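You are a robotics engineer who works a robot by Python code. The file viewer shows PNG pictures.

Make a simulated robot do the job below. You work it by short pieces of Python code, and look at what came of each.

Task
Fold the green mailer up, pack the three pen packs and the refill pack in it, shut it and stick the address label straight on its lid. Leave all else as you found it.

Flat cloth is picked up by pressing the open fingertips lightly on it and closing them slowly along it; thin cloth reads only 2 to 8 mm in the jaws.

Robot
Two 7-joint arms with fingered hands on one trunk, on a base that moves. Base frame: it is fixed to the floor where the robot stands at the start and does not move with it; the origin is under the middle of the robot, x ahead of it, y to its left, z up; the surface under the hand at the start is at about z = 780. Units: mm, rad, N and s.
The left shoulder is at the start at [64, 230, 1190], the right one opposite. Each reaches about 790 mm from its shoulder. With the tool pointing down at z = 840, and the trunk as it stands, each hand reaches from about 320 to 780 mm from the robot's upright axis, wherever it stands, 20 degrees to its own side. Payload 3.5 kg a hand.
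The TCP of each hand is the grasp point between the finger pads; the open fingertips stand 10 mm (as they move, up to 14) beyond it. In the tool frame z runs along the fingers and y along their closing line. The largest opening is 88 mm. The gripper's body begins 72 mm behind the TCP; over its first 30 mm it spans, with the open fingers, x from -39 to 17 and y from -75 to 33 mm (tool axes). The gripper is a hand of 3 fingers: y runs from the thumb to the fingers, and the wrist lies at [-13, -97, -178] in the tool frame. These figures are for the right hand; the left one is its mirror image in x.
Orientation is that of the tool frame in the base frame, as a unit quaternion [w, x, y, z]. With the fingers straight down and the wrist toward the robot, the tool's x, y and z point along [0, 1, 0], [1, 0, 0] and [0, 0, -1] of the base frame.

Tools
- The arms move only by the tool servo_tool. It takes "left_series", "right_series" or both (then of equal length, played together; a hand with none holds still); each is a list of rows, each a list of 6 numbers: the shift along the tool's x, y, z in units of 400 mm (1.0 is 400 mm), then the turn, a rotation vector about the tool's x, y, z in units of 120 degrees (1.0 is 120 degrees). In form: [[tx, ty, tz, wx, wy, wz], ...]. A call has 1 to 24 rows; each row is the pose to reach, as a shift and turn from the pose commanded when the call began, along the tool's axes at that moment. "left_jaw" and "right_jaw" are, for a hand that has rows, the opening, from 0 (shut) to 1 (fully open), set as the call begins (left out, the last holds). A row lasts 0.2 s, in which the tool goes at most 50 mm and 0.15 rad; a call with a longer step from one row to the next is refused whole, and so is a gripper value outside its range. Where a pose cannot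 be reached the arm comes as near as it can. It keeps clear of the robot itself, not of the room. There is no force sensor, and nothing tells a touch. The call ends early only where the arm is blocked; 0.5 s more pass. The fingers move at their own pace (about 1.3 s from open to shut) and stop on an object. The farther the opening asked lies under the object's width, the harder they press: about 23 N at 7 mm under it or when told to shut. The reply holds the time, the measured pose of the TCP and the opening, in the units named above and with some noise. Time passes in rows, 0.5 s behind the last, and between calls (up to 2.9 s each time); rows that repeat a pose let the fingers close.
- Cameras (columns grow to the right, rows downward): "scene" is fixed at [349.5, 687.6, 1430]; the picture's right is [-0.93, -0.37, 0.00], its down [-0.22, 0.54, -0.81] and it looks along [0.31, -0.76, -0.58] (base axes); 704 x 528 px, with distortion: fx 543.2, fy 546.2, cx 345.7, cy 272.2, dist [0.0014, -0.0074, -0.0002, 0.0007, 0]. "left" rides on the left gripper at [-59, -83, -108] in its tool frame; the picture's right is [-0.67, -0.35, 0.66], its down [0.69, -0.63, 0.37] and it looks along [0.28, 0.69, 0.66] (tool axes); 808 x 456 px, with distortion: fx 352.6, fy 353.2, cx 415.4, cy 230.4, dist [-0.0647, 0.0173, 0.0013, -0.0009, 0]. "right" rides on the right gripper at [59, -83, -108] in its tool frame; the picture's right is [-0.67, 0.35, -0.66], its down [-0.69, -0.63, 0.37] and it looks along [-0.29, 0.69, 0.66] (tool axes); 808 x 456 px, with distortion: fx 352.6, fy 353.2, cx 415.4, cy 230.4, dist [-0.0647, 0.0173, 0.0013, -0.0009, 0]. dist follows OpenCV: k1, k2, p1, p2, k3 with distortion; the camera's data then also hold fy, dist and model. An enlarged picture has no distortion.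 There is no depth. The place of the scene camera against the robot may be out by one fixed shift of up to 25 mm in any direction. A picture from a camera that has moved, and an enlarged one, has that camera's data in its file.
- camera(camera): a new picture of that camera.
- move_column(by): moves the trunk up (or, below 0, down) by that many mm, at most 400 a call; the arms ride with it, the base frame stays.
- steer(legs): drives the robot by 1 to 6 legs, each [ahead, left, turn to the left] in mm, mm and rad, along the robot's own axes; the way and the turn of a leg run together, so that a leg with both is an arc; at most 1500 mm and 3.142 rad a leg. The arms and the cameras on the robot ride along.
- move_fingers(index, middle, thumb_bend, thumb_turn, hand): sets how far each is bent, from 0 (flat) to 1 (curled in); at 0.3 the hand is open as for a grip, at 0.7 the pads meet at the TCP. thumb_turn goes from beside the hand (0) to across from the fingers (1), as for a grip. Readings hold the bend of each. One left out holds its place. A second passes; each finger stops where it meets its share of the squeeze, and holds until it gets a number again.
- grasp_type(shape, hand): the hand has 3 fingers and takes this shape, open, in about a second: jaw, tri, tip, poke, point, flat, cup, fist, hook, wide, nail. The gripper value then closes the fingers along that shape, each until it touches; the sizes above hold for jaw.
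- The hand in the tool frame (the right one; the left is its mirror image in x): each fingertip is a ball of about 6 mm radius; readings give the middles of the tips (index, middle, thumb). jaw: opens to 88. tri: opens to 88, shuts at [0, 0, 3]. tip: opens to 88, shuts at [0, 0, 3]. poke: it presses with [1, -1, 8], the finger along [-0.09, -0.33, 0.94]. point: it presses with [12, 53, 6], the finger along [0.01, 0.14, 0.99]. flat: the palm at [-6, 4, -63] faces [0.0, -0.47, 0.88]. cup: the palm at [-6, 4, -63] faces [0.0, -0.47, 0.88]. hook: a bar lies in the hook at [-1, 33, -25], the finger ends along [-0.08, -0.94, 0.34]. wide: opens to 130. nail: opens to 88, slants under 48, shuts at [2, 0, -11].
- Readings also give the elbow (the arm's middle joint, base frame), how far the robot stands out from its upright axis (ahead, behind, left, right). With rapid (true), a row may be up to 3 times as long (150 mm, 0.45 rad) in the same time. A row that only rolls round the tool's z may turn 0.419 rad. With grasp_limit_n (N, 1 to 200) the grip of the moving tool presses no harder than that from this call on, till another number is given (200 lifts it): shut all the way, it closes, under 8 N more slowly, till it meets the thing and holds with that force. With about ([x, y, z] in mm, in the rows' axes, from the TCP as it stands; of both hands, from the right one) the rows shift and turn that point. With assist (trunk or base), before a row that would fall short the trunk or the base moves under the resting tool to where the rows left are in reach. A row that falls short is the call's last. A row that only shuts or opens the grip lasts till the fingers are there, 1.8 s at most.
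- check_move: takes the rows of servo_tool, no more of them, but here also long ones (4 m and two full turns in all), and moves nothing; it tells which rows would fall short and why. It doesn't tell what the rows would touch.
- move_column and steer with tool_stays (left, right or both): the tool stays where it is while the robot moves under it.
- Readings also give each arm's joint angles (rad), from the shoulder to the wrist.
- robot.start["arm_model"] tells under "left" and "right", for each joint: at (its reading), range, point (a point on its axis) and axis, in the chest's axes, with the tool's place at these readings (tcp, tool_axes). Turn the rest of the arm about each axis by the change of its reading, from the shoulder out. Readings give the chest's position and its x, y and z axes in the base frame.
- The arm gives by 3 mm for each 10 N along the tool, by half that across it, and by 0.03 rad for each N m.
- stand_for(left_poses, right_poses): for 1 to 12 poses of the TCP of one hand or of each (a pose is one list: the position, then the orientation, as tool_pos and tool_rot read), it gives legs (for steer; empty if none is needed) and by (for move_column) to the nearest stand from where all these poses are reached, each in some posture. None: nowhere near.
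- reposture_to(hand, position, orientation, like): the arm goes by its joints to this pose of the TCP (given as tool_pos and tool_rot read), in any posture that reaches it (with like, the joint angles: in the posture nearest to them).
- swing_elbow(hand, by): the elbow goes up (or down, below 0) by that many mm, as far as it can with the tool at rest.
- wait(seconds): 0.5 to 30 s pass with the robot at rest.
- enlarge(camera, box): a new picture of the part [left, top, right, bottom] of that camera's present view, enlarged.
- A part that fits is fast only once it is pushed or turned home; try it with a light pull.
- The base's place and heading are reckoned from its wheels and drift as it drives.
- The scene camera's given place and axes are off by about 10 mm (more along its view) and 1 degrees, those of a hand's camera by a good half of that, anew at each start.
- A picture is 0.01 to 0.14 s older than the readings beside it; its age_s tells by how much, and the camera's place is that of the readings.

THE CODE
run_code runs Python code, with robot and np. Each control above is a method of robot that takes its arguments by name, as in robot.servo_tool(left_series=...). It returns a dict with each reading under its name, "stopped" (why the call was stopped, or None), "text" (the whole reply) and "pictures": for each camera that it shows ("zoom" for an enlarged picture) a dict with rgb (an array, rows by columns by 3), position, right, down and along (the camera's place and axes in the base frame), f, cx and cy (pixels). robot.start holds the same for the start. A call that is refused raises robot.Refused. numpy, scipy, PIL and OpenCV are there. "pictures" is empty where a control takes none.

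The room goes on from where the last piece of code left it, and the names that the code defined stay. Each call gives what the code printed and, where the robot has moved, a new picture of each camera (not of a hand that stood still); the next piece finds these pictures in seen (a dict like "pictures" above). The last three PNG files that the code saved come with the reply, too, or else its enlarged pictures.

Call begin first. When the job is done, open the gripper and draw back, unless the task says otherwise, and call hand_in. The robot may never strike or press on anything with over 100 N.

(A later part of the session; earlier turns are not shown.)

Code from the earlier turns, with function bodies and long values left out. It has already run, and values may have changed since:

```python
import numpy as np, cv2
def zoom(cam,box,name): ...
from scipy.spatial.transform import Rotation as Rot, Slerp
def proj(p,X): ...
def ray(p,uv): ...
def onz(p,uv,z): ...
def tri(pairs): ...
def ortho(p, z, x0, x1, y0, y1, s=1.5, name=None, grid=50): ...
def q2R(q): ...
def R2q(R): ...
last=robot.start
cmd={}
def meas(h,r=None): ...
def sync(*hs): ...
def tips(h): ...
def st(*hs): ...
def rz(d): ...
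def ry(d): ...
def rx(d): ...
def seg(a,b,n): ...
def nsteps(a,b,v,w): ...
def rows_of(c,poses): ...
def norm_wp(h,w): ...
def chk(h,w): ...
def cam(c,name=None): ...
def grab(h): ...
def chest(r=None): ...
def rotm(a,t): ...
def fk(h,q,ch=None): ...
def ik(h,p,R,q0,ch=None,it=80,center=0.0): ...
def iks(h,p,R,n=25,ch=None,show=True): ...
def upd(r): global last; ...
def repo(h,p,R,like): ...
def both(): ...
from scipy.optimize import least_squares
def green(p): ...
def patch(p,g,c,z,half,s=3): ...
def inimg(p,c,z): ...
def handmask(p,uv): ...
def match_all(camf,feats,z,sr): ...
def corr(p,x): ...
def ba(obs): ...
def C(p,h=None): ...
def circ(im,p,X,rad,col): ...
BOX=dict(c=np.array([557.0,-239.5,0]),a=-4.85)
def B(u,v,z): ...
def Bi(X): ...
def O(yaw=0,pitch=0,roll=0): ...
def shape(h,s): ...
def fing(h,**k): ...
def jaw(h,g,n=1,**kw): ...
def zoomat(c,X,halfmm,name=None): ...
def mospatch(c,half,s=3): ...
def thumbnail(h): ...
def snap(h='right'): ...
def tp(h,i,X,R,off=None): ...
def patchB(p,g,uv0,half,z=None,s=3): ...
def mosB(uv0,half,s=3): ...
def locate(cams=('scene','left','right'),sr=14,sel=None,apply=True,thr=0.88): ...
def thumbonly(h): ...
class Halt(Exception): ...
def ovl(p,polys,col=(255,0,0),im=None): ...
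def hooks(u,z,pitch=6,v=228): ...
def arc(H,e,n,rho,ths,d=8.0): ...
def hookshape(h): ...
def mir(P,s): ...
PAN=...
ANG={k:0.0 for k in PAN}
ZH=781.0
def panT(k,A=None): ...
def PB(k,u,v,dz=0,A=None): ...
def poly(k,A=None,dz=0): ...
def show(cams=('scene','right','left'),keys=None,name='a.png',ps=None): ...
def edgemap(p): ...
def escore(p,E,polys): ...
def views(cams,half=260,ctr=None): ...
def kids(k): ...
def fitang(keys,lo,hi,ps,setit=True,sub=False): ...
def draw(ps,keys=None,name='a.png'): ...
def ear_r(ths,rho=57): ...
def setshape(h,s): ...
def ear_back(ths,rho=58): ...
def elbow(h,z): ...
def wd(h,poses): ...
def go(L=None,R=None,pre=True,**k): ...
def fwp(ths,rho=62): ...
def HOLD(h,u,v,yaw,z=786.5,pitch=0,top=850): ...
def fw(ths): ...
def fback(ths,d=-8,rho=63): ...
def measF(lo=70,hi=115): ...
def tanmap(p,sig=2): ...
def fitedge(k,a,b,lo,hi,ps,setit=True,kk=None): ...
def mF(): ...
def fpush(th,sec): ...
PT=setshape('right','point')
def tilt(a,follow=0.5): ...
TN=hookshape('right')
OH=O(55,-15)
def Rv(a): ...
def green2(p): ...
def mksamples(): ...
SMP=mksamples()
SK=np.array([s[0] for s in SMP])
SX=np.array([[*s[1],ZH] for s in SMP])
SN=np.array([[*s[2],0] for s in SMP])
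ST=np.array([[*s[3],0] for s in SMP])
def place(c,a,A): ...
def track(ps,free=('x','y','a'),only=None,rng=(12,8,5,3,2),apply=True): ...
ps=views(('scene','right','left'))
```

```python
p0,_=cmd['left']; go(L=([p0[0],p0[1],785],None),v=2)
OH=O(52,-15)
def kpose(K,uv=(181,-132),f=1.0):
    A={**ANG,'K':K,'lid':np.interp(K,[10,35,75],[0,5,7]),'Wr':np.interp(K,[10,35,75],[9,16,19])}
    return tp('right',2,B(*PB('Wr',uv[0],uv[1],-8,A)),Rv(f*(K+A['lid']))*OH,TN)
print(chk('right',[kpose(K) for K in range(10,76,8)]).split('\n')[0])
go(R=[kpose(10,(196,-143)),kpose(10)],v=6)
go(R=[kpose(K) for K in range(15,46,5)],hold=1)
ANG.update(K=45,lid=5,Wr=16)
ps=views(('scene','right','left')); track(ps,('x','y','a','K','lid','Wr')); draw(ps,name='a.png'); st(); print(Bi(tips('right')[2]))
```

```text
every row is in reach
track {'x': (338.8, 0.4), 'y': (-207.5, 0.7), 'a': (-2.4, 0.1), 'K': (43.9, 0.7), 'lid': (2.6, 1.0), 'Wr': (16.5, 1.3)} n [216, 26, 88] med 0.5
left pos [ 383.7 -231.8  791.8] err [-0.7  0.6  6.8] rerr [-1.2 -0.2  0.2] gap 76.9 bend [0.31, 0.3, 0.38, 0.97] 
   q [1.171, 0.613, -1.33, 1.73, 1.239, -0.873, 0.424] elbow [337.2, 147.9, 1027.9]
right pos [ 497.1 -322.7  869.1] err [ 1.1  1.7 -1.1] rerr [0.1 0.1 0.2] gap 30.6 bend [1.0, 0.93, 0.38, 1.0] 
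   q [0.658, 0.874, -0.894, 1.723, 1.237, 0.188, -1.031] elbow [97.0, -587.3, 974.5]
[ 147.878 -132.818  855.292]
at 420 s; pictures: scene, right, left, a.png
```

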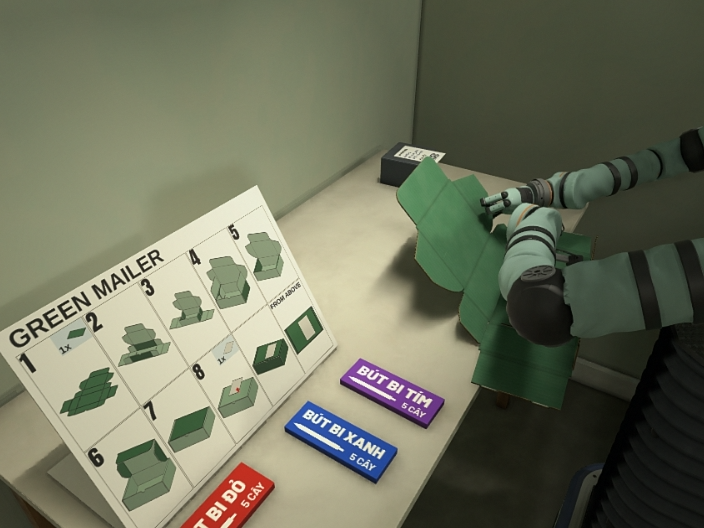

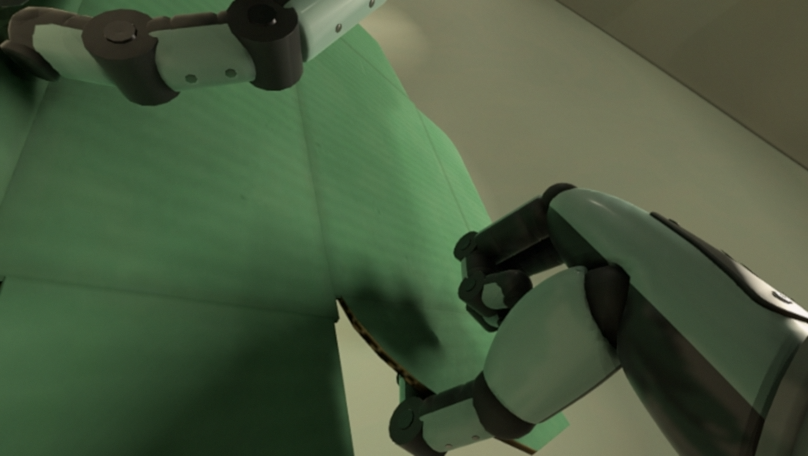

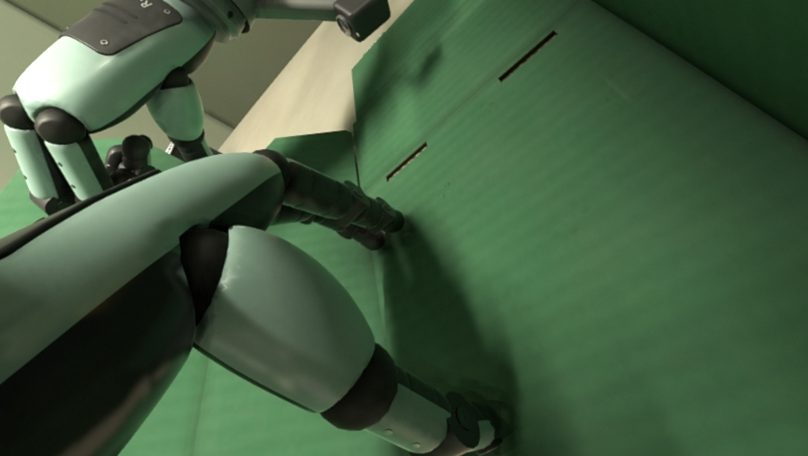

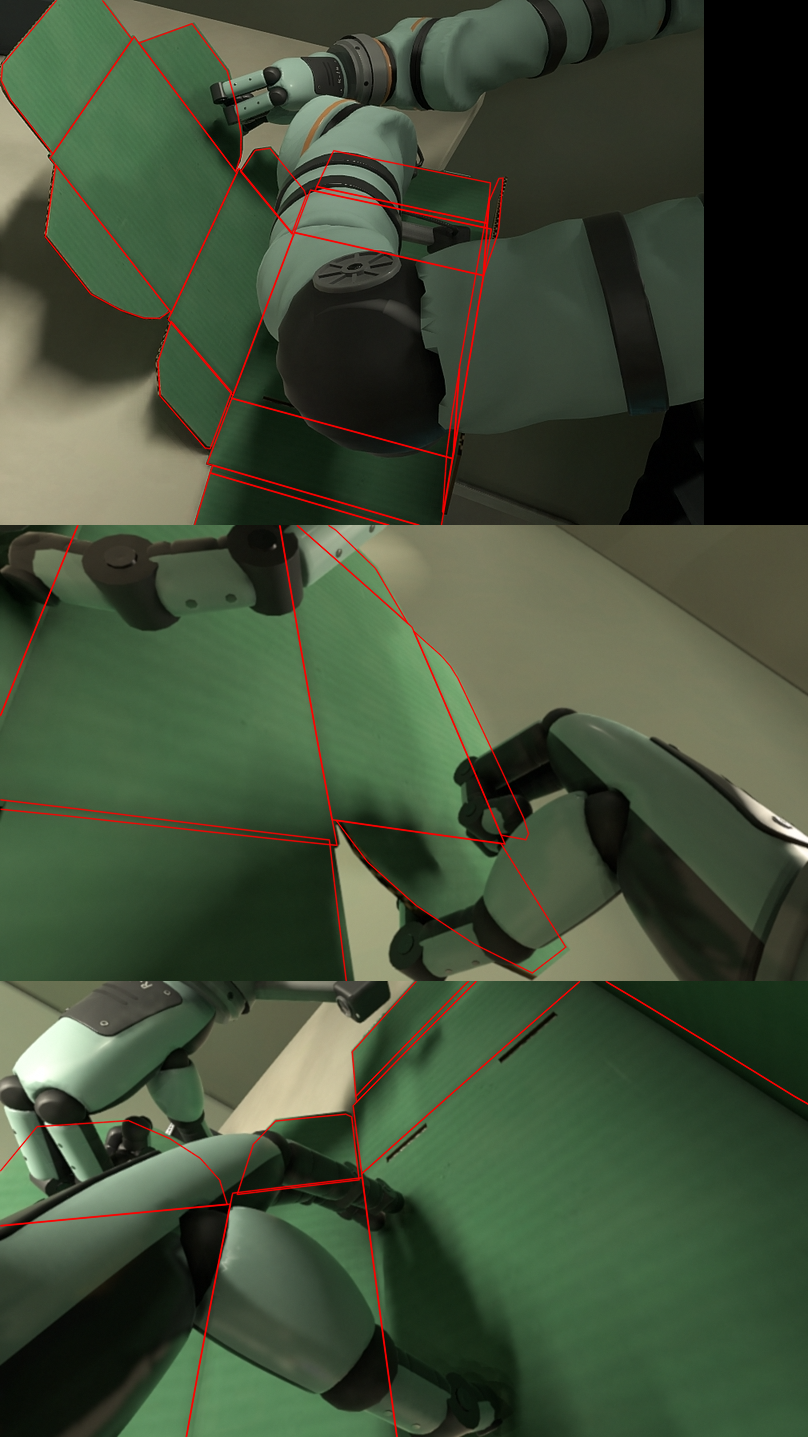

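```python
def kpose(K,uv=(181,-132),load=1.0):
    A={**ANG,'K':K,'lid':3*load,'Wr':17*load}; t=K+A['lid']
    return tp('right',2,B(*PB('Wr',uv[0],uv[1],-8,A)),Rv(min(t,48+0.42*(t-48)))*OH,TN)
for K in (60,75,85):
    p,R=kpose(K); print(K,Bi(p+R.apply([59,-83,-108])).round(0),Bi(p+R.apply([-13,-97,-178])).round(0))
go(R=[kpose(K) for K in range(50,86,5)],hold=1)
ANG.update(K=84)
ps=views(('scene','right','left'),300); track(ps,('x','y','a','K','lid','Wr')); draw(ps,name='a.png'); st(); print(Bi(tips('right')[2]))
```

```text
60 [   7. -158.  843.] [ -24. -227.  910.]
75 [ -15. -158.  840.] [ -52. -227.  904.]
85 [ -29. -158.  835.] [ -72. -227.  895.]
track {'x': (337.8, 0.6), 'y': (-207.1, 0.9), 'a': (-2.7, 0.2), 'K': (84.3, 0.9), 'lid': (0.3, 1.2), 'Wr': (18.9, 1.5)} n [192, 51, 106] med 0.73
left pos [ 383.6 -232.2  791.6] err [-0.8  0.2  6.6] rerr [-1.2 -0.3  0.1] gap 76.3 bend [0.31, 0.3, 0.38, 0.97] 
   q [1.173, 0.611, -1.33, 1.728, 1.243, -0.873, 0.422] elbow [337.2, 147.9, 1027.9]
right pos [ 428.8 -320.1  901.9] err [ 0.9  1.  -0.3] rerr [0.5 0.2 0.2] gap 30.5 bend [1.0, 0.93, 0.38, 1.0] 
   q [0.429, 0.937, -0.817, 1.948, 1.004, 0.408, -1.185] elbow [34.2, -600.5, 959.4]
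[  85.429 -132.378  885.429]
at 425 s; pictures: scene, right, a.png
```

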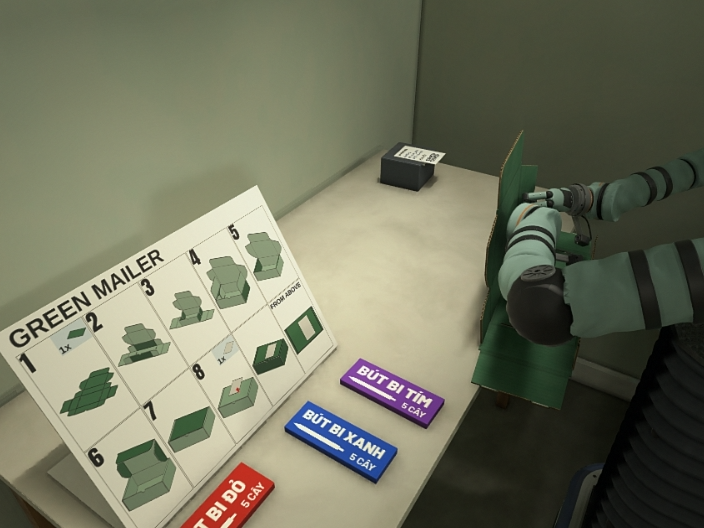

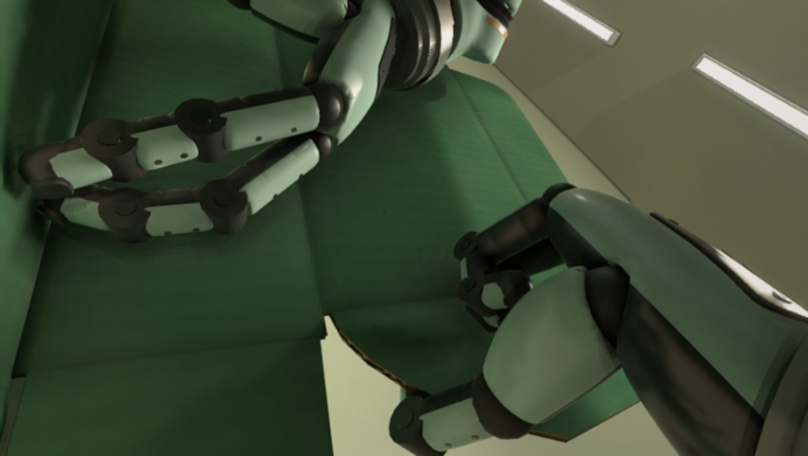

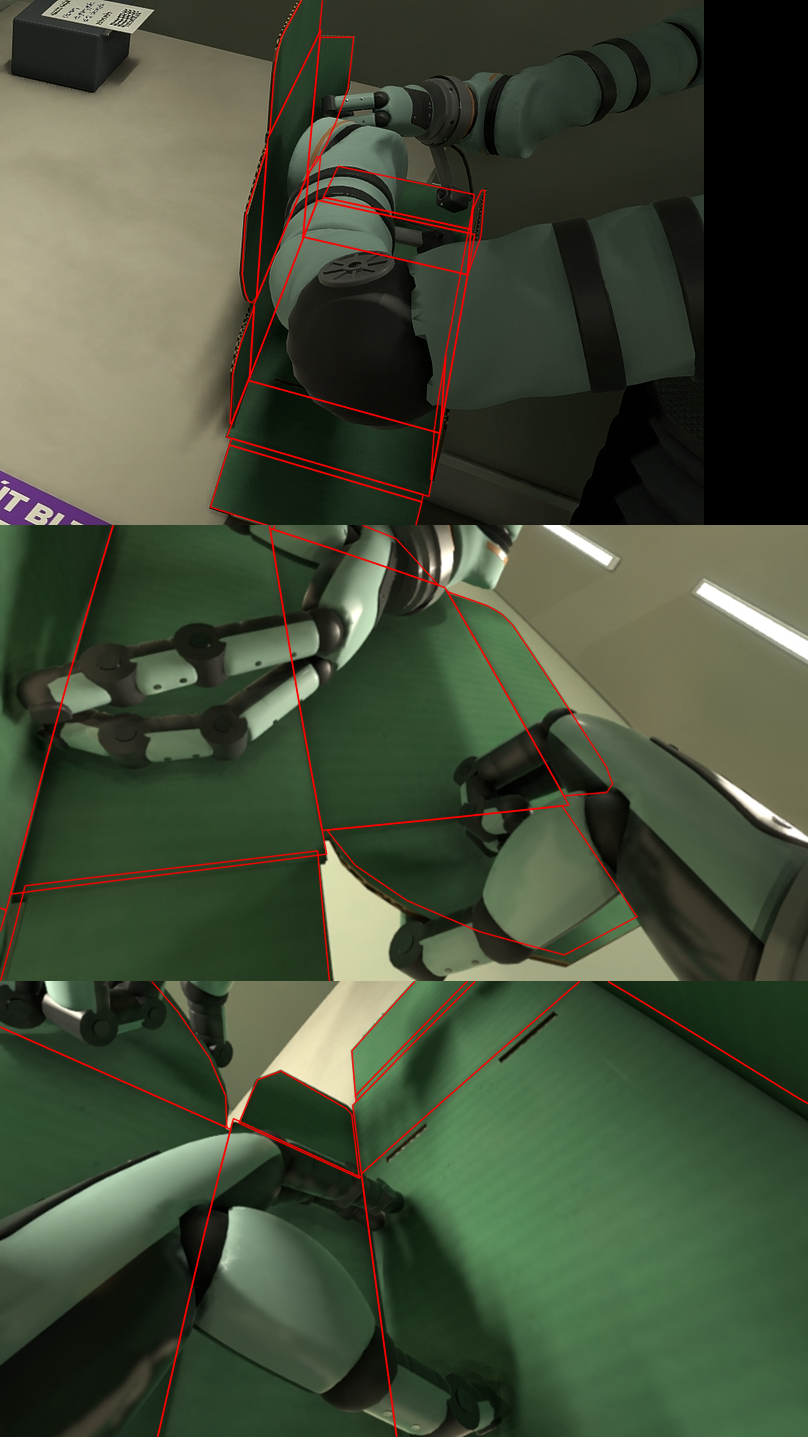

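```python
go(R=[kpose(K,load=l) for K,l in ((78,0.9),(72,0.8),(66,0.6),(60,0.45),(55,0.3),(50,0.2))],hold=1)
ANG.update(K=52,Wr=5)
ps=views(('scene','right','left'),300); track(ps,('x','y','a','K','lid','Wr'))
p,R=cmd['right']; go(R=(p+R.apply([0,-45,0]),None),v=15)
p,R=cmd['right']; go(R=(p+rz(BOX['a']).apply([-20,-70,40]),None))
ps=views(('scene','right','left'),300); track(ps,('x','y','a','K','lid','Wr')); draw(ps,name='a.png')
```

```text
track {'x': (338.6, 0.4), 'y': (-208.7, 0.6), 'a': (-2.4, 0.1), 'K': (48.2, 0.7), 'lid': (-0.3, 1.0), 'Wr': (9.5, 1.1)} n [255, 28, 90] med 0.26
track {'x': (338.5, 0.4), 'y': (-209.0, 0.6), 'a': (-2.5, 0.1), 'K': (46.0, 0.7), 'lid': (-1.1, 0.9), 'Wr': (6.3, 0.8)} n [259, 82, 104] med 0.37
at 434 s; pictures: scene, right, left, a.png
```

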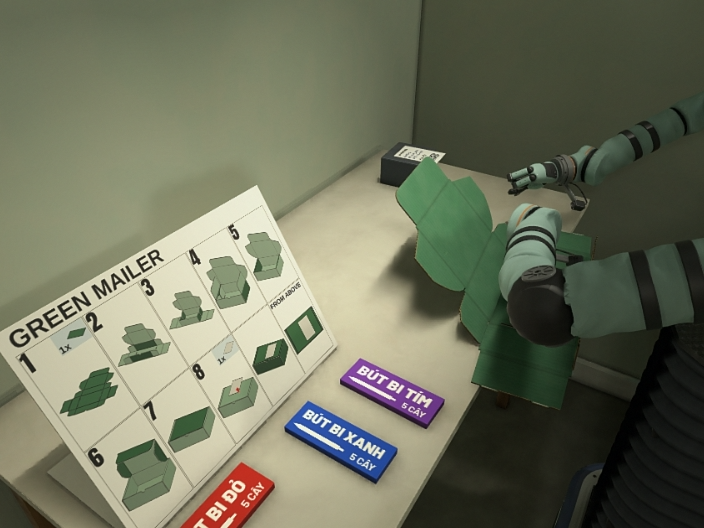

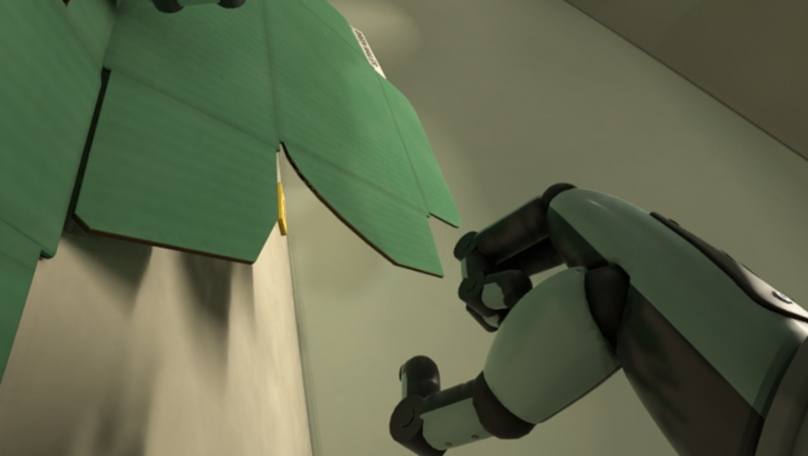

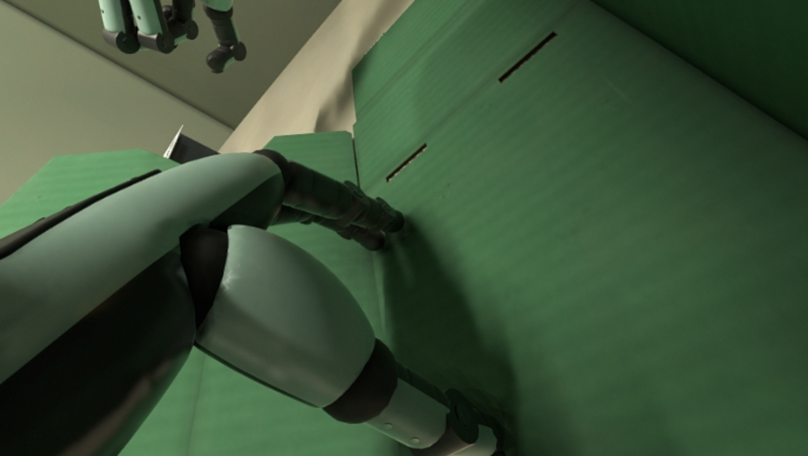

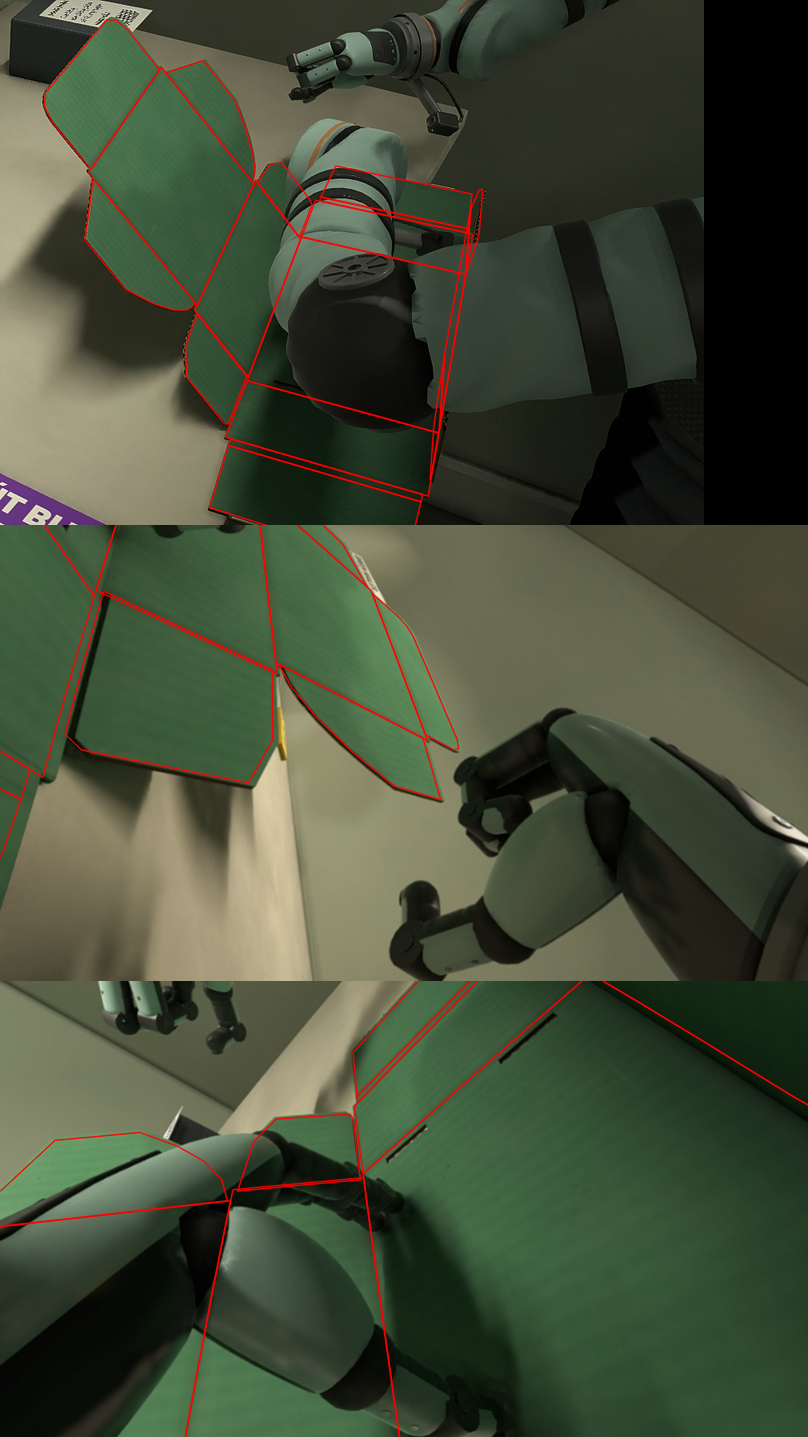

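```python
go(R=(B(40,-300,930),O(50,0)))
p0,_=cmd['left']; go(L=([p0[0],p0[1],797],None),v=4,lj=0.9)
go(L=(B(55,0,797),O(-90)),v=10,lj=1.0)
go(L=(B(64,0,795.5),O(-90)),v=4,hold=1)
print(Bi(tips('left')))
BOX.update(c=np.array([416,-216,0.]),a=-10.4)
go(L=(B(68,0,795.5),O(-90)),v=6,w=0.02,hold=1)
go(L=(B(30,10,830),O(-75)),v=15)
ps=views(('scene','right','left'),300); track(ps,('x','y','a','K'),rng=(25,15,8,5,3,2)); draw(ps,name='a.png')
```

```text
[[ 58.107 -49.126 790.026]
 [ 71.813 -50.288 790.566]
 [ 62.822  51.58  792.401]]
track {'x': (415.2, 0.3), 'y': (-218.0, 0.6), 'a': (-3.7, 0.1), 'K': (47.3, 0.2)} n [266, 180, 98] med 0.71
at 447 s; pictures: scene, right, left, a.png
```

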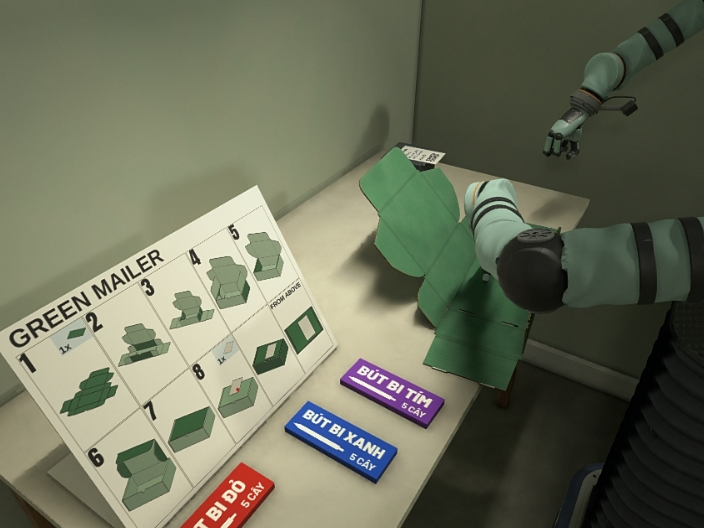

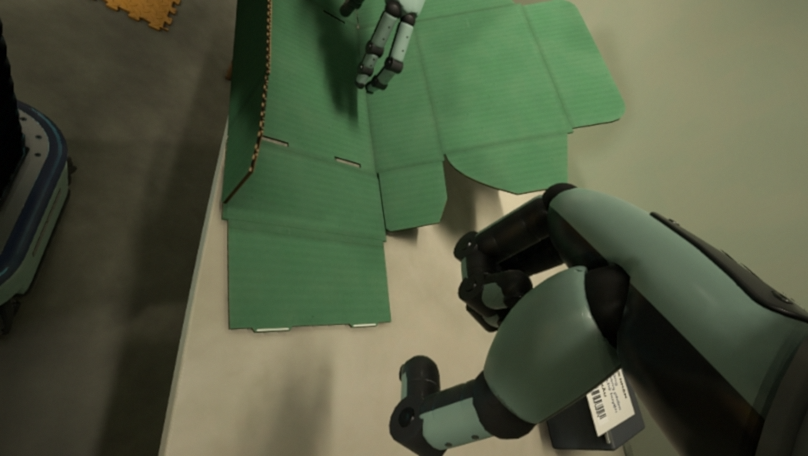

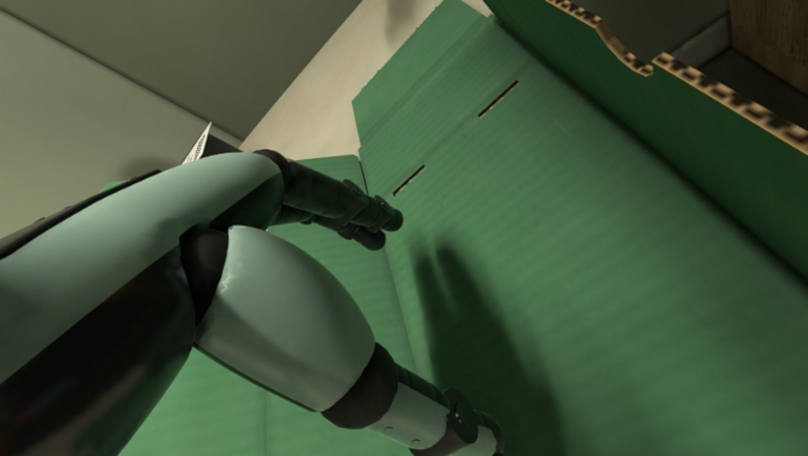

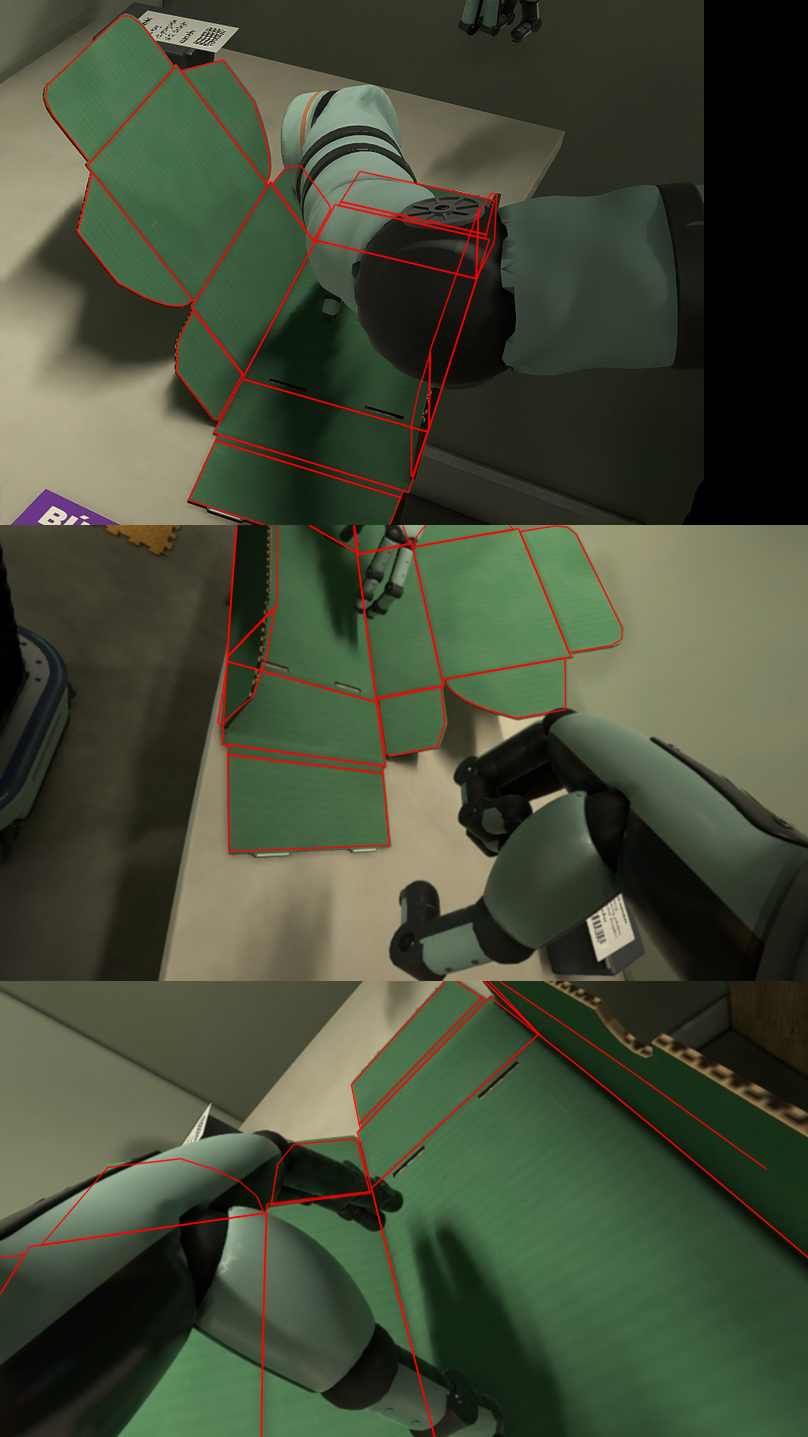

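```python
go(L=[(B(10,20,890),O(-60)),(B(-70,110,900),O(-40,5))],R=(B(-40,-300,930),O(50,0)))
upd(robot.steer(legs=[[80,0,0]])); sync(); print(last['robot x, y, heading'],last['stands out'])
PT=setshape('right','point'); PKL=setshape('left','poke'); print(PT,last['left_fingertips'])
ps=views(('scene','right','left'),300); track(ps,('x','y','a','K')); 
def kp2(K,uf=185,v=-95):
    A={**ANG,'K':K,'lid':np.interp(K,[50,85],[-1,2])}
    yaw=np.interp(K,[50,90,120],[84,95,98]); pitch=np.interp(K,[60,110],[-45,-25])
    return tp('right',0,B(*PB('lid',uf,v,-8.5,A)),O(yaw,pitch),PT)
print(wd('right',[kp2(K) for K in (40,47,60,90,124)]), wd('left',[tp('left',0,B(0,-10,789),O(-30,-15),PKL)]))
st()
```

```text
[31.9, -135.6, -0.169] [497.0, 263.0, 491.0, 556.0]
[11.  52.5 -0.1] [[-2.4, -0.3, 1.6], [7.8, -2.6, -38.5], [-5.6, -3.1, -33.6]]
track {'x': (415.3, 0.4), 'y': (-218.4, 0.4), 'a': (-3.6, 0.1), 'K': (47.2, 0.2)} n [249, 141, 141] med 0.64
[604, 592, 577, 525, 468] [346]
left pos [ 426.5 -113.6  898. ] err [-0.5  0.  -0.1] rerr [0. 0. 0.] gap 0.0 bend [0.71, 0.93, 1.0, 1.0] 
   q [1.4, 1.061, -1.389, 2.382, 1.236, -1.375, 1.585] elbow [409.2, 231.2, 1137.2]
right pos [ 432.9 -524.1  929. ] err [-0.5  0.   0.1] rerr [0. 0. 0.] gap 80.6 bend [0.29, 1.0, 1.0, 0.87] 
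   q [2.243, 1.522, -2.574, 1.904, -0.574, 0.504, 1.831] elbow [149.3, -639.9, 1281.6]
at 459 s; pictures: scene, right, left, 661_zoom.png
```

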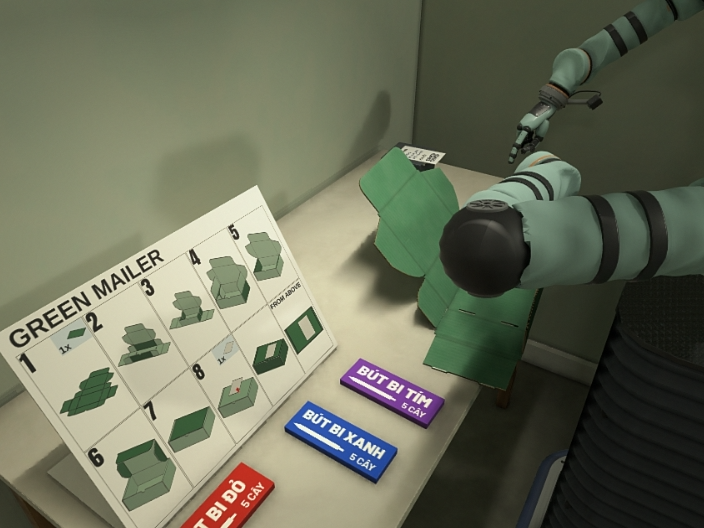

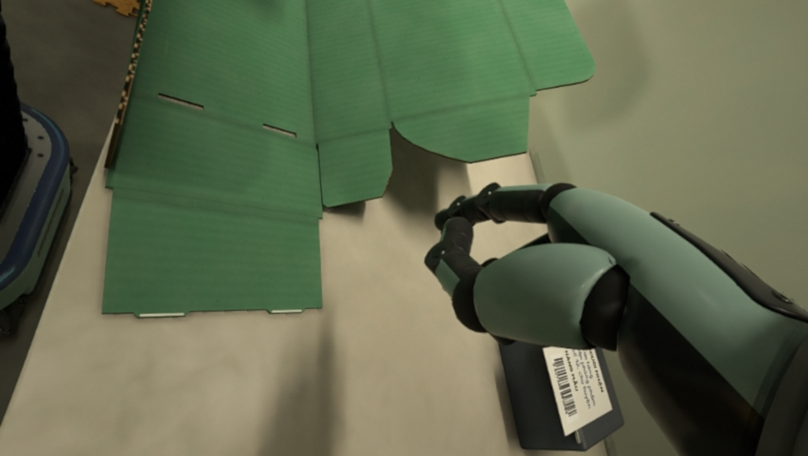

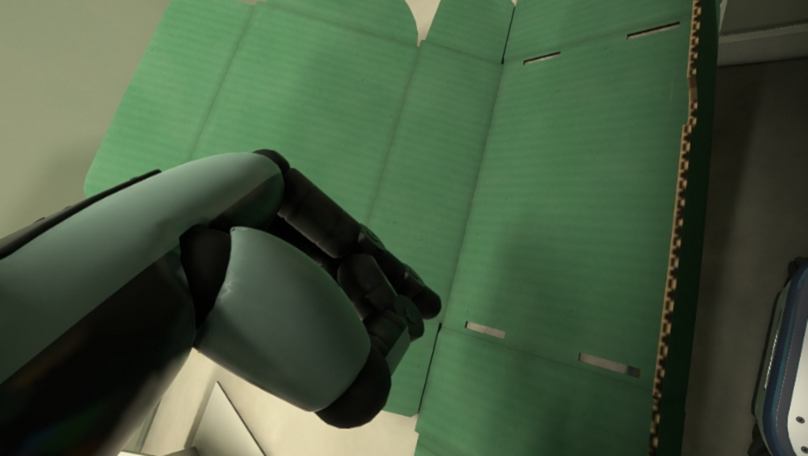

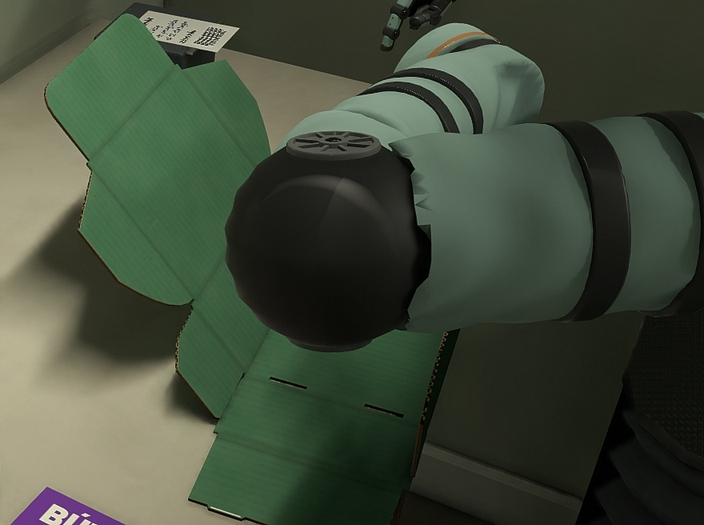

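```python
go(R=(B(-20,-320,1000),O(55,-5)))
repo('right',*(B(-20,-320,1000),O(55,-5)),[1.15,1.3,-1.0,1.9,1.9,-1.2,0.3]); st('right')
upd(robot.move_column(by=-60)); sync(); st()
print(wd('right',[kp2(K) for K in (40,47,60,90,124)]), wd('left',[tp('left',0,B(0,-10,789),O(-30,-15),PKL)]))
print(chk('right',[tp('right',0,B(150,-230,880),O(80,-40),PT),kp2(40,v=-170)]+[kp2(K) for K in (40,47,60,75,90,105,124)]).split('\n')[0])
print(chk('left',[tp('left',0,B(0,-10,880),O(-40,-15),PKL),tp('left',0,B(0,-10,783),O(-40,-15),PKL)]).split('\n')[0])
```

```text
ik [ 0.89  1.94 -0.9   2.03  2.71 -0.91 -0.78] 0.0 0.16
right pos [ 375.2 -536.8 1000.2] err [0. 0. 0.] rerr [0. 0. 0.] gap 80.6 bend [0.29, 1.0, 1.0, 0.87] 
   q [2.389, 1.95, -2.421, 2.03, 2.592, -0.934, -0.747] elbow [37.8, -666.1, 1241.5]
left pos [ 426.2 -115.   840.6] err [0. 0. 0.] rerr [0. 0. 0.] gap 0.0 bend [0.71, 0.93, 1.0, 1.0] 
   q [1.354, 1.068, -1.246, 2.475, 1.279, -1.541, 1.646] elbow [431.2, 234.6, 1045.7]
right pos [ 373.3 -536.9  941.4] err [0. 0. 0.] rerr [0. 0. 0.] gap 80.6 bend [0.29, 1.0, 1.0, 0.87] 
   q [1.461, 2.066, -1.401, 2.138, 2.698, -0.918, -0.785] elbow [34.1, -661.2, 1183.9]
[546, 534, 521, 475, 418] [297]
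right hand would fall short: row 1, 2, 3, 4 (row 1: joint 5 at its end (1 is at the shoulder); short by 166.0 mm and 0.611 rad; another posture of the arm reaches the last pose; with assist the robot looks for a place from which the rows are in reach)
every row is in reach
at 466 s; pictures: scene, right, left
```

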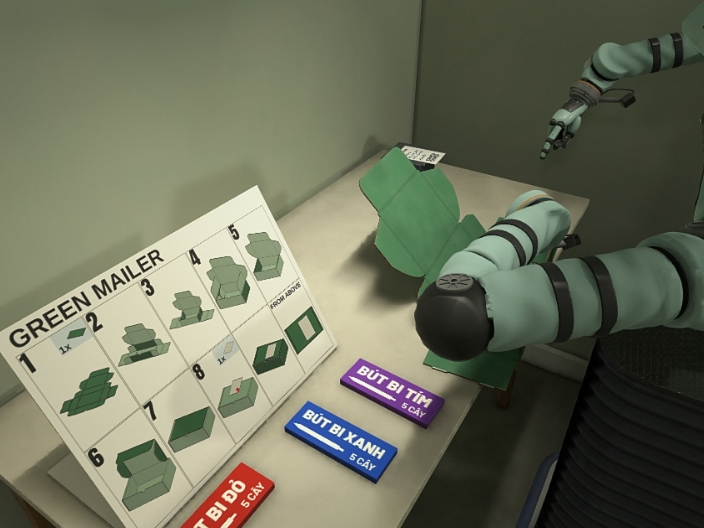

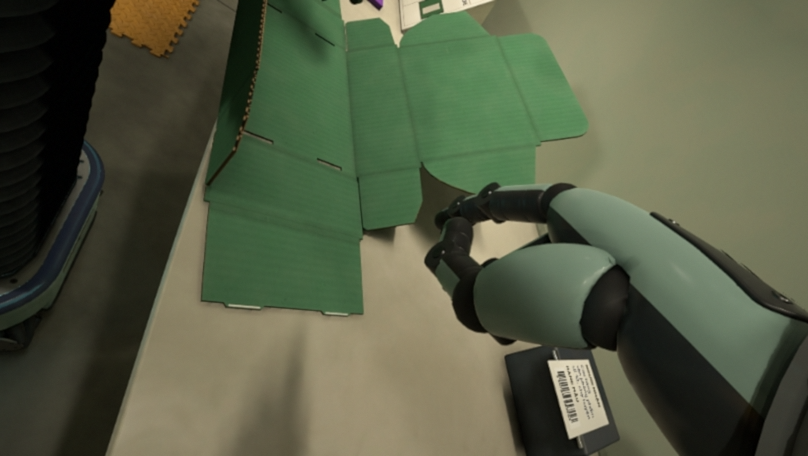

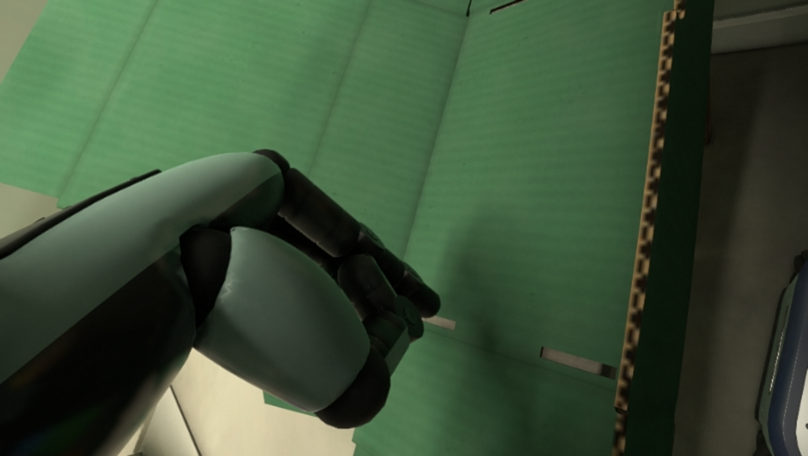

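```python
go(L=(B(-20,90,890),O(-40,-5)))
for K in (40,90,124):
    print(K); iks('right',*kp2(K),n=30)
print('pre'); iks('right',*tp('right',0,B(110,-260,950),O(80,-40),PT),n=30);
```

```text
left hand would fall short: row 1 (row 1: joint 4 at its end (1 is at the shoulder); short by 36.0 mm and 0.105 rad; the last pose is in reach with the trunk moved by 50.0 mm; with assist the robot looks for a place from which the rows are in reach) [202]
Traceback (most recent call last):
  File "code69", line 2, in <module>
    go(L=(B(-20,90,890),O(-40,-5)))
    ~~^^^^^^^^^^^^^^^^^^^^^^^^^^^^^
  File "code45", line 15, in go
    print(t.split('\n')[0][:400],wd(h,w)); raise Halt('not reachable, nothing moved')
                                           ^^^^^^^^^^^^^^^^^^^^^^^^^^^^^^^^^^^^^^^^^^
Halt: not reachable, nothing moved
at 466 s; pictures: scene
```

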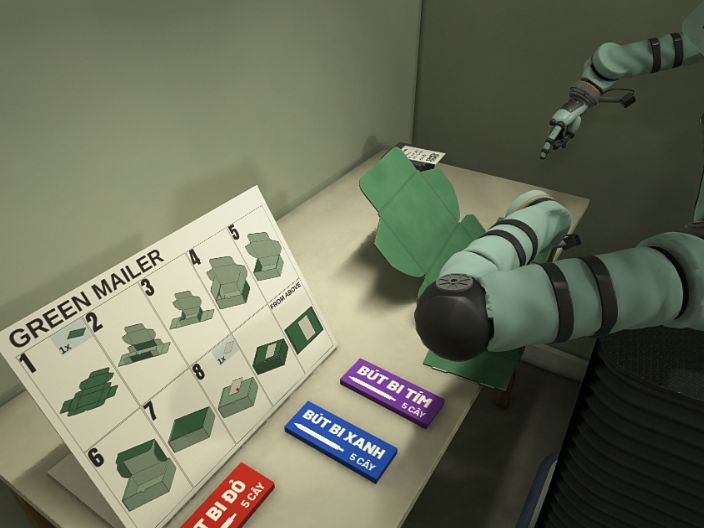

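```python
for K in (40,90,124):
    print(K); iks('right',*kp2(K),n=30)
print('pre'); iks('right',*tp('right',0,B(110,-260,950),O(80,-40),PT),n=30);
print(Bi(tips('left')))
```

```text
40
   [ 1.23  0.87 -1.33  0.97 -0.44  1.4   0.76] margin 0.94 elbow [ 300. -578.  986.] wrist [ 559. -555.  865.]
   [ 0.93  0.62 -0.42  0.96 -1.4   1.64  1.04] margin 0.92 elbow [ 274. -543.  903.] wrist [ 559. -555.  865.]
   [ 1.5   0.85 -1.93  0.97 -2.22 -1.47 -1.82] margin 0.64 elbow [ 328. -563. 1036.] wrist [ 559. -555.  865.]
   [ 0.9   0.3   0.22  0.96  2.3  -2.07 -0.8 ] margin 0.57 elbow [ 283. -476.  868.] wrist [ 559. -555.  865.]
   [ 1.71  0.13  2.53  0.96  0.28 -2.72 -1.23] margin 0.03 elbow [ 388. -393. 1028.] wrist [ 559. -555.  865.]
   [ 1.71  0.13  2.53  0.96  1.09  2.72 -0.42] margin 0.03 elbow [ 388. -393. 1028.] wrist [ 559. -555.  865.]
90
   [ 0.9   0.89 -0.53  1.45 -1.38  1.6   1.31] margin 1.07 elbow [ 241. -604.  940.] wrist [ 521. -540.  959.]
   [ 1.22  1.12 -1.16  1.46 -0.77  1.31  1.1 ] margin 1.05 elbow [ 257. -629. 1030.] wrist [ 521. -540.  959.]
   [ 1.81  1.1  -2.11  1.46 -2.48 -1.28 -1.83] margin 0.38 elbow [ 300. -597. 1134.] wrist [ 521. -540.  959.]
   [ 0.8   0.62 -0.15  1.44  2.54 -1.96 -0.58] margin 0.32 elbow [ 244. -554.  884.] wrist [ 521. -540.  959.]
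124
   [ 0.79  1.01 -0.52  1.74 -1.44  1.53  1.44] margin 0.77 elbow [ 204. -631.  948.] wrist [ 469. -522.  974.]
   [ 1.14  1.26 -1.1   1.76 -0.92  1.2   1.28] margin 0.76 elbow [ 221. -652. 1041.] wrist [ 469. -522.  974.]
   [ 0.7   0.81 -0.27  1.73  2.51 -1.8  -0.58] margin 0.35 elbow [ 202. -598.  898.] wrist [ 469. -522.  974.]
   [ 1.96  1.19 -2.27  1.75 -2.65 -1.06 -1.92] margin 0.22 elbow [ 276. -607. 1170.] wrist [ 469. -522.  974.]
pre
   [ 1.2   1.36 -1.21  1.19 -0.56  1.62  0.84] margin 1.16 elbow [ 206. -662. 1068.] wrist [ 478. -712.  990.]
   [ 0.83  1.11 -0.36  1.17 -1.21  1.8   1.11] margin 1.06 elbow [ 199. -647.  979.] wrist [ 478. -713.  990.]
   [ 1.59  1.37 -1.87  1.19 -2.38 -1.65 -1.55] margin 0.48 elbow [ 228. -650. 1117.] wrist [ 478. -712.  990.]
   [ 0.79  0.78  0.18  1.17  2.77 -2.2  -0.48] margin 0.09 elbow [ 225. -599.  916.] wrist [ 478. -712.  990.]
[[  2.553 102.407 839.036]
 [  9.902 109.353 879.193]
 [  0.615  99.66  874.334]]
at 466 s; pictures: none, as the robot has not moved
```

```python
def preview(h,q1,n=9):
    q0=np.array(last[h+'_joint angles'])
    for t in np.linspace(0,1,n):
        x,Rx,P,A=fk(h,q0+(q1-q0)*t); print('  tcp',x.round(0),'cam',(x+Rx@np.array([59 if h=='right' else -59,-83,-108])).round(0),'elb',P[3].round(0))
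tgt=tp('right',0,B(30,-230,960),O(75,-15),PT)
q1,e,mg,P=ik('right',*tgt,[1.2,1.4,-1.2,1.7,-0.7,1.2,1.1],center=0.1); print(q1,e,mg); preview('right',q1)
```

```text
[ 1.241  1.768 -1.132  1.863 -0.791  1.17   1.442] 1.0633349950700267e-07 0.6499141983102961
  tcp [ 371. -535.  945.] cam [ 268. -570. 1045.] elb [  35. -662. 1186.]
  tcp [ 424. -580.  945.] cam [ 304. -574. 1032.] elb [  46. -665. 1183.]
  tcp [ 476. -607.  970.] cam [ 342. -578. 1027.] elb [  56. -668. 1180.]
  tcp [ 517. -605. 1008.] cam [ 373. -577. 1031.] elb [  66. -670. 1176.]
  tcp [ 536. -577. 1040.] cam [ 388. -570. 1038.] elb [  76. -672. 1172.]
  tcp [ 531. -534. 1051.] cam [ 386. -561. 1040.] elb [  86. -674. 1167.]
  tcp [ 505. -497. 1034.] cam [ 370. -559. 1036.] elb [  96. -676. 1161.]
  tcp [ 466. -483.  994.] cam [ 351. -569. 1030.] elb [ 105. -677. 1154.]
  tcp [ 425. -501.  946.] cam [ 335. -585. 1029.] elb [ 114. -678. 1147.]
at 466 s; pictures: none, as the robot has not moved
```

```python
repo('right',*tgt,q1); st('right')
OHL=O(-40,-15)
go(L=[tp('left',0,B(2,-10,850),OHL,PKL)])
go(L=[tp('left',0,B(2,-10,795),OHL,PKL)],v=15); go(L=[tp('left',0,B(2,-10,783),OHL,PKL)],v=4,hold=1)
print(Bi(tips('left')),last['left_fingertips']); st('left')
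ps=views(('scene','right','left'),300); track(ps,('x','y','a','K'))
go(R=[tp('right',0,B(150,-230,900),O(80,-40),PT),kp2(39,v=-195)])
go(R=[kp2(39,v=-150)],v=15)
st('right')
z=zoomat('right',tips('right')[0],90,'a.png')
```

```text
ik [ 1.2   1.76 -1.09  1.86 -0.8   1.17  1.45] 0.0 0.65
right pos [ 424.6 -502.   946.5] err [0. 0. 0.] rerr [0. 0. 0.] gap 80.6 bend [0.29, 1.0, 1.0, 0.87] 
   q [1.232, 1.785, -1.115, 1.88, -0.785, 1.173, 1.449] elbow [110.2, -679.4, 1149.3]
[[  6.194  -8.595 787.219]
 [  1.578   7.811 826.503]
 [ -6.344  -3.024 821.637]] [[-1.9, 0.4, 3.1], [7.8, -2.6, -38.5], [-5.6, -3.1, -33.6]]
left pos [ 421.4 -225.1  790.1] err [3.1 1.5 5.5] rerr [-0.3 -0.4  0.3] gap 0.0 bend [0.71, 0.93, 1.0, 1.0] 
   q [1.194, 0.67, -1.41, 2.302, 0.604, -1.618, 1.854] elbow [433.9, 146.7, 945.2]
track {'x': (414.8, 0.4), 'y': (-218.1, 0.5), 'a': (-3.8, 0.1), 'K': (46.9, 0.2)} n [242, 171, 110] med 0.7
right pos [ 577.2 -416.   806.3] err [2.1 1.1 0.5] rerr [ 0.1 -0.4 -0. ] gap 80.6 bend [0.29, 1.0, 1.0, 0.87] 
   q [1.14, 0.855, -1.093, 0.822, -0.724, 1.623, 0.742] elbow [287.0, -578.3, 968.4]
at 476 s; pictures: scene, right, left, a.png
```

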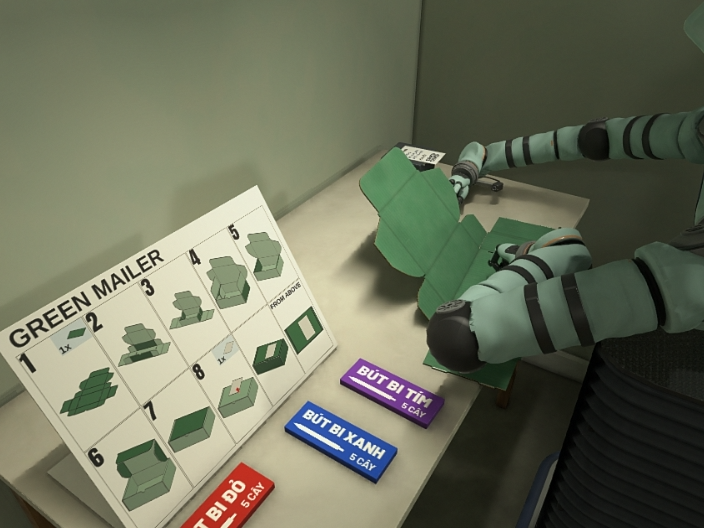

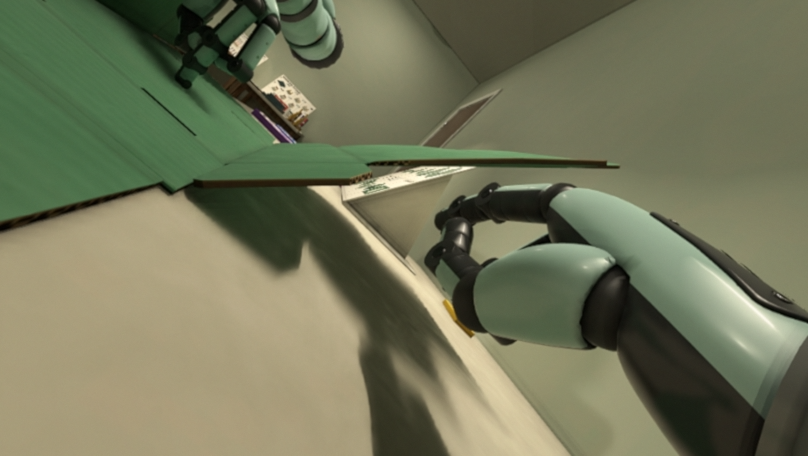

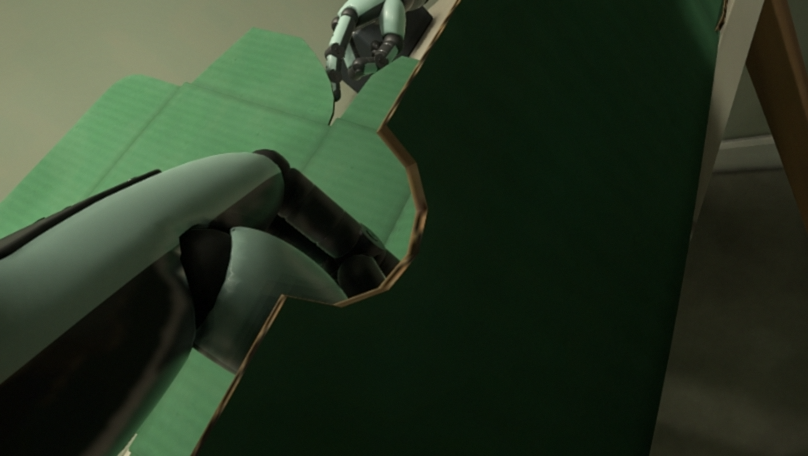

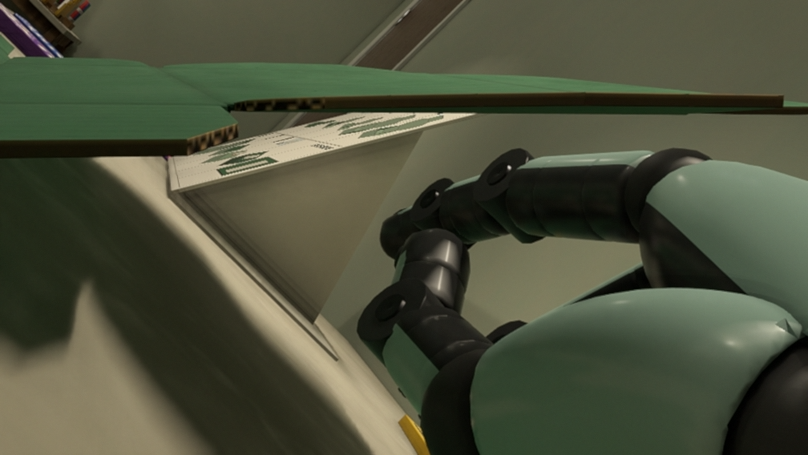

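```python
elbow('left',1080); st('left')
go(R=[kp2(40,v=-120),kp2(42)],v=12)
go(R=[kp2(K) for K in range(48,91,6)],hold=1)
ANG.update(K=90,lid=2,Wr=10)
ps=views(('scene','right','left'),300); track(ps,('x','y','a','K','lid','Wr')); draw(ps,name='a.png'); st(); print(Bi(tips('right')[0]),last['right_fingertips'][0])
```

```text
left pos [ 421.3 -225.4  791.8] err [3.  1.2 7.2] rerr [-0.5 -0.4  0.2] gap 0.0 bend [0.71, 0.93, 1.0, 1.0] 
   q [1.726, 0.623, -1.899, 2.299, 0.593, -1.515, 2.384] elbow [472.5, 82.2, 1079.8]
track {'x': (415.8, 0.7), 'y': (-217.5, 0.9), 'a': (-3.4, 0.2), 'K': (89.3, 1.0), 'lid': (0.9, 1.3), 'Wr': (10.2, 1.2)} n [195, 85, 40] med 0.8
left pos [ 420.5 -225.1  789.3] err [2.2 1.5 4.7] rerr [-0.4 -0.2  0.1] gap 0.0 bend [0.7, 0.93, 1.0, 1.0] 
   q [1.726, 0.621, -1.901, 2.299, 0.597, -1.517, 2.384] elbow [475.1, 82.8, 1080.3]
right pos [ 505.2 -360.2  860. ] err [ 2.7  1.9 -2.6] rerr [-0.1 -0.1 -0. ] gap 80.6 bend [0.3, 1.0, 1.0, 0.87] 
   q [1.206, 1.127, -1.136, 1.48, -0.791, 1.3, 1.127] elbow [254.8, -630.5, 1028.2]
[ 82.288 -94.911 889.35 ] [11.9, 52.4, -1.1]
at 481 s; pictures: scene, right, a.png
```

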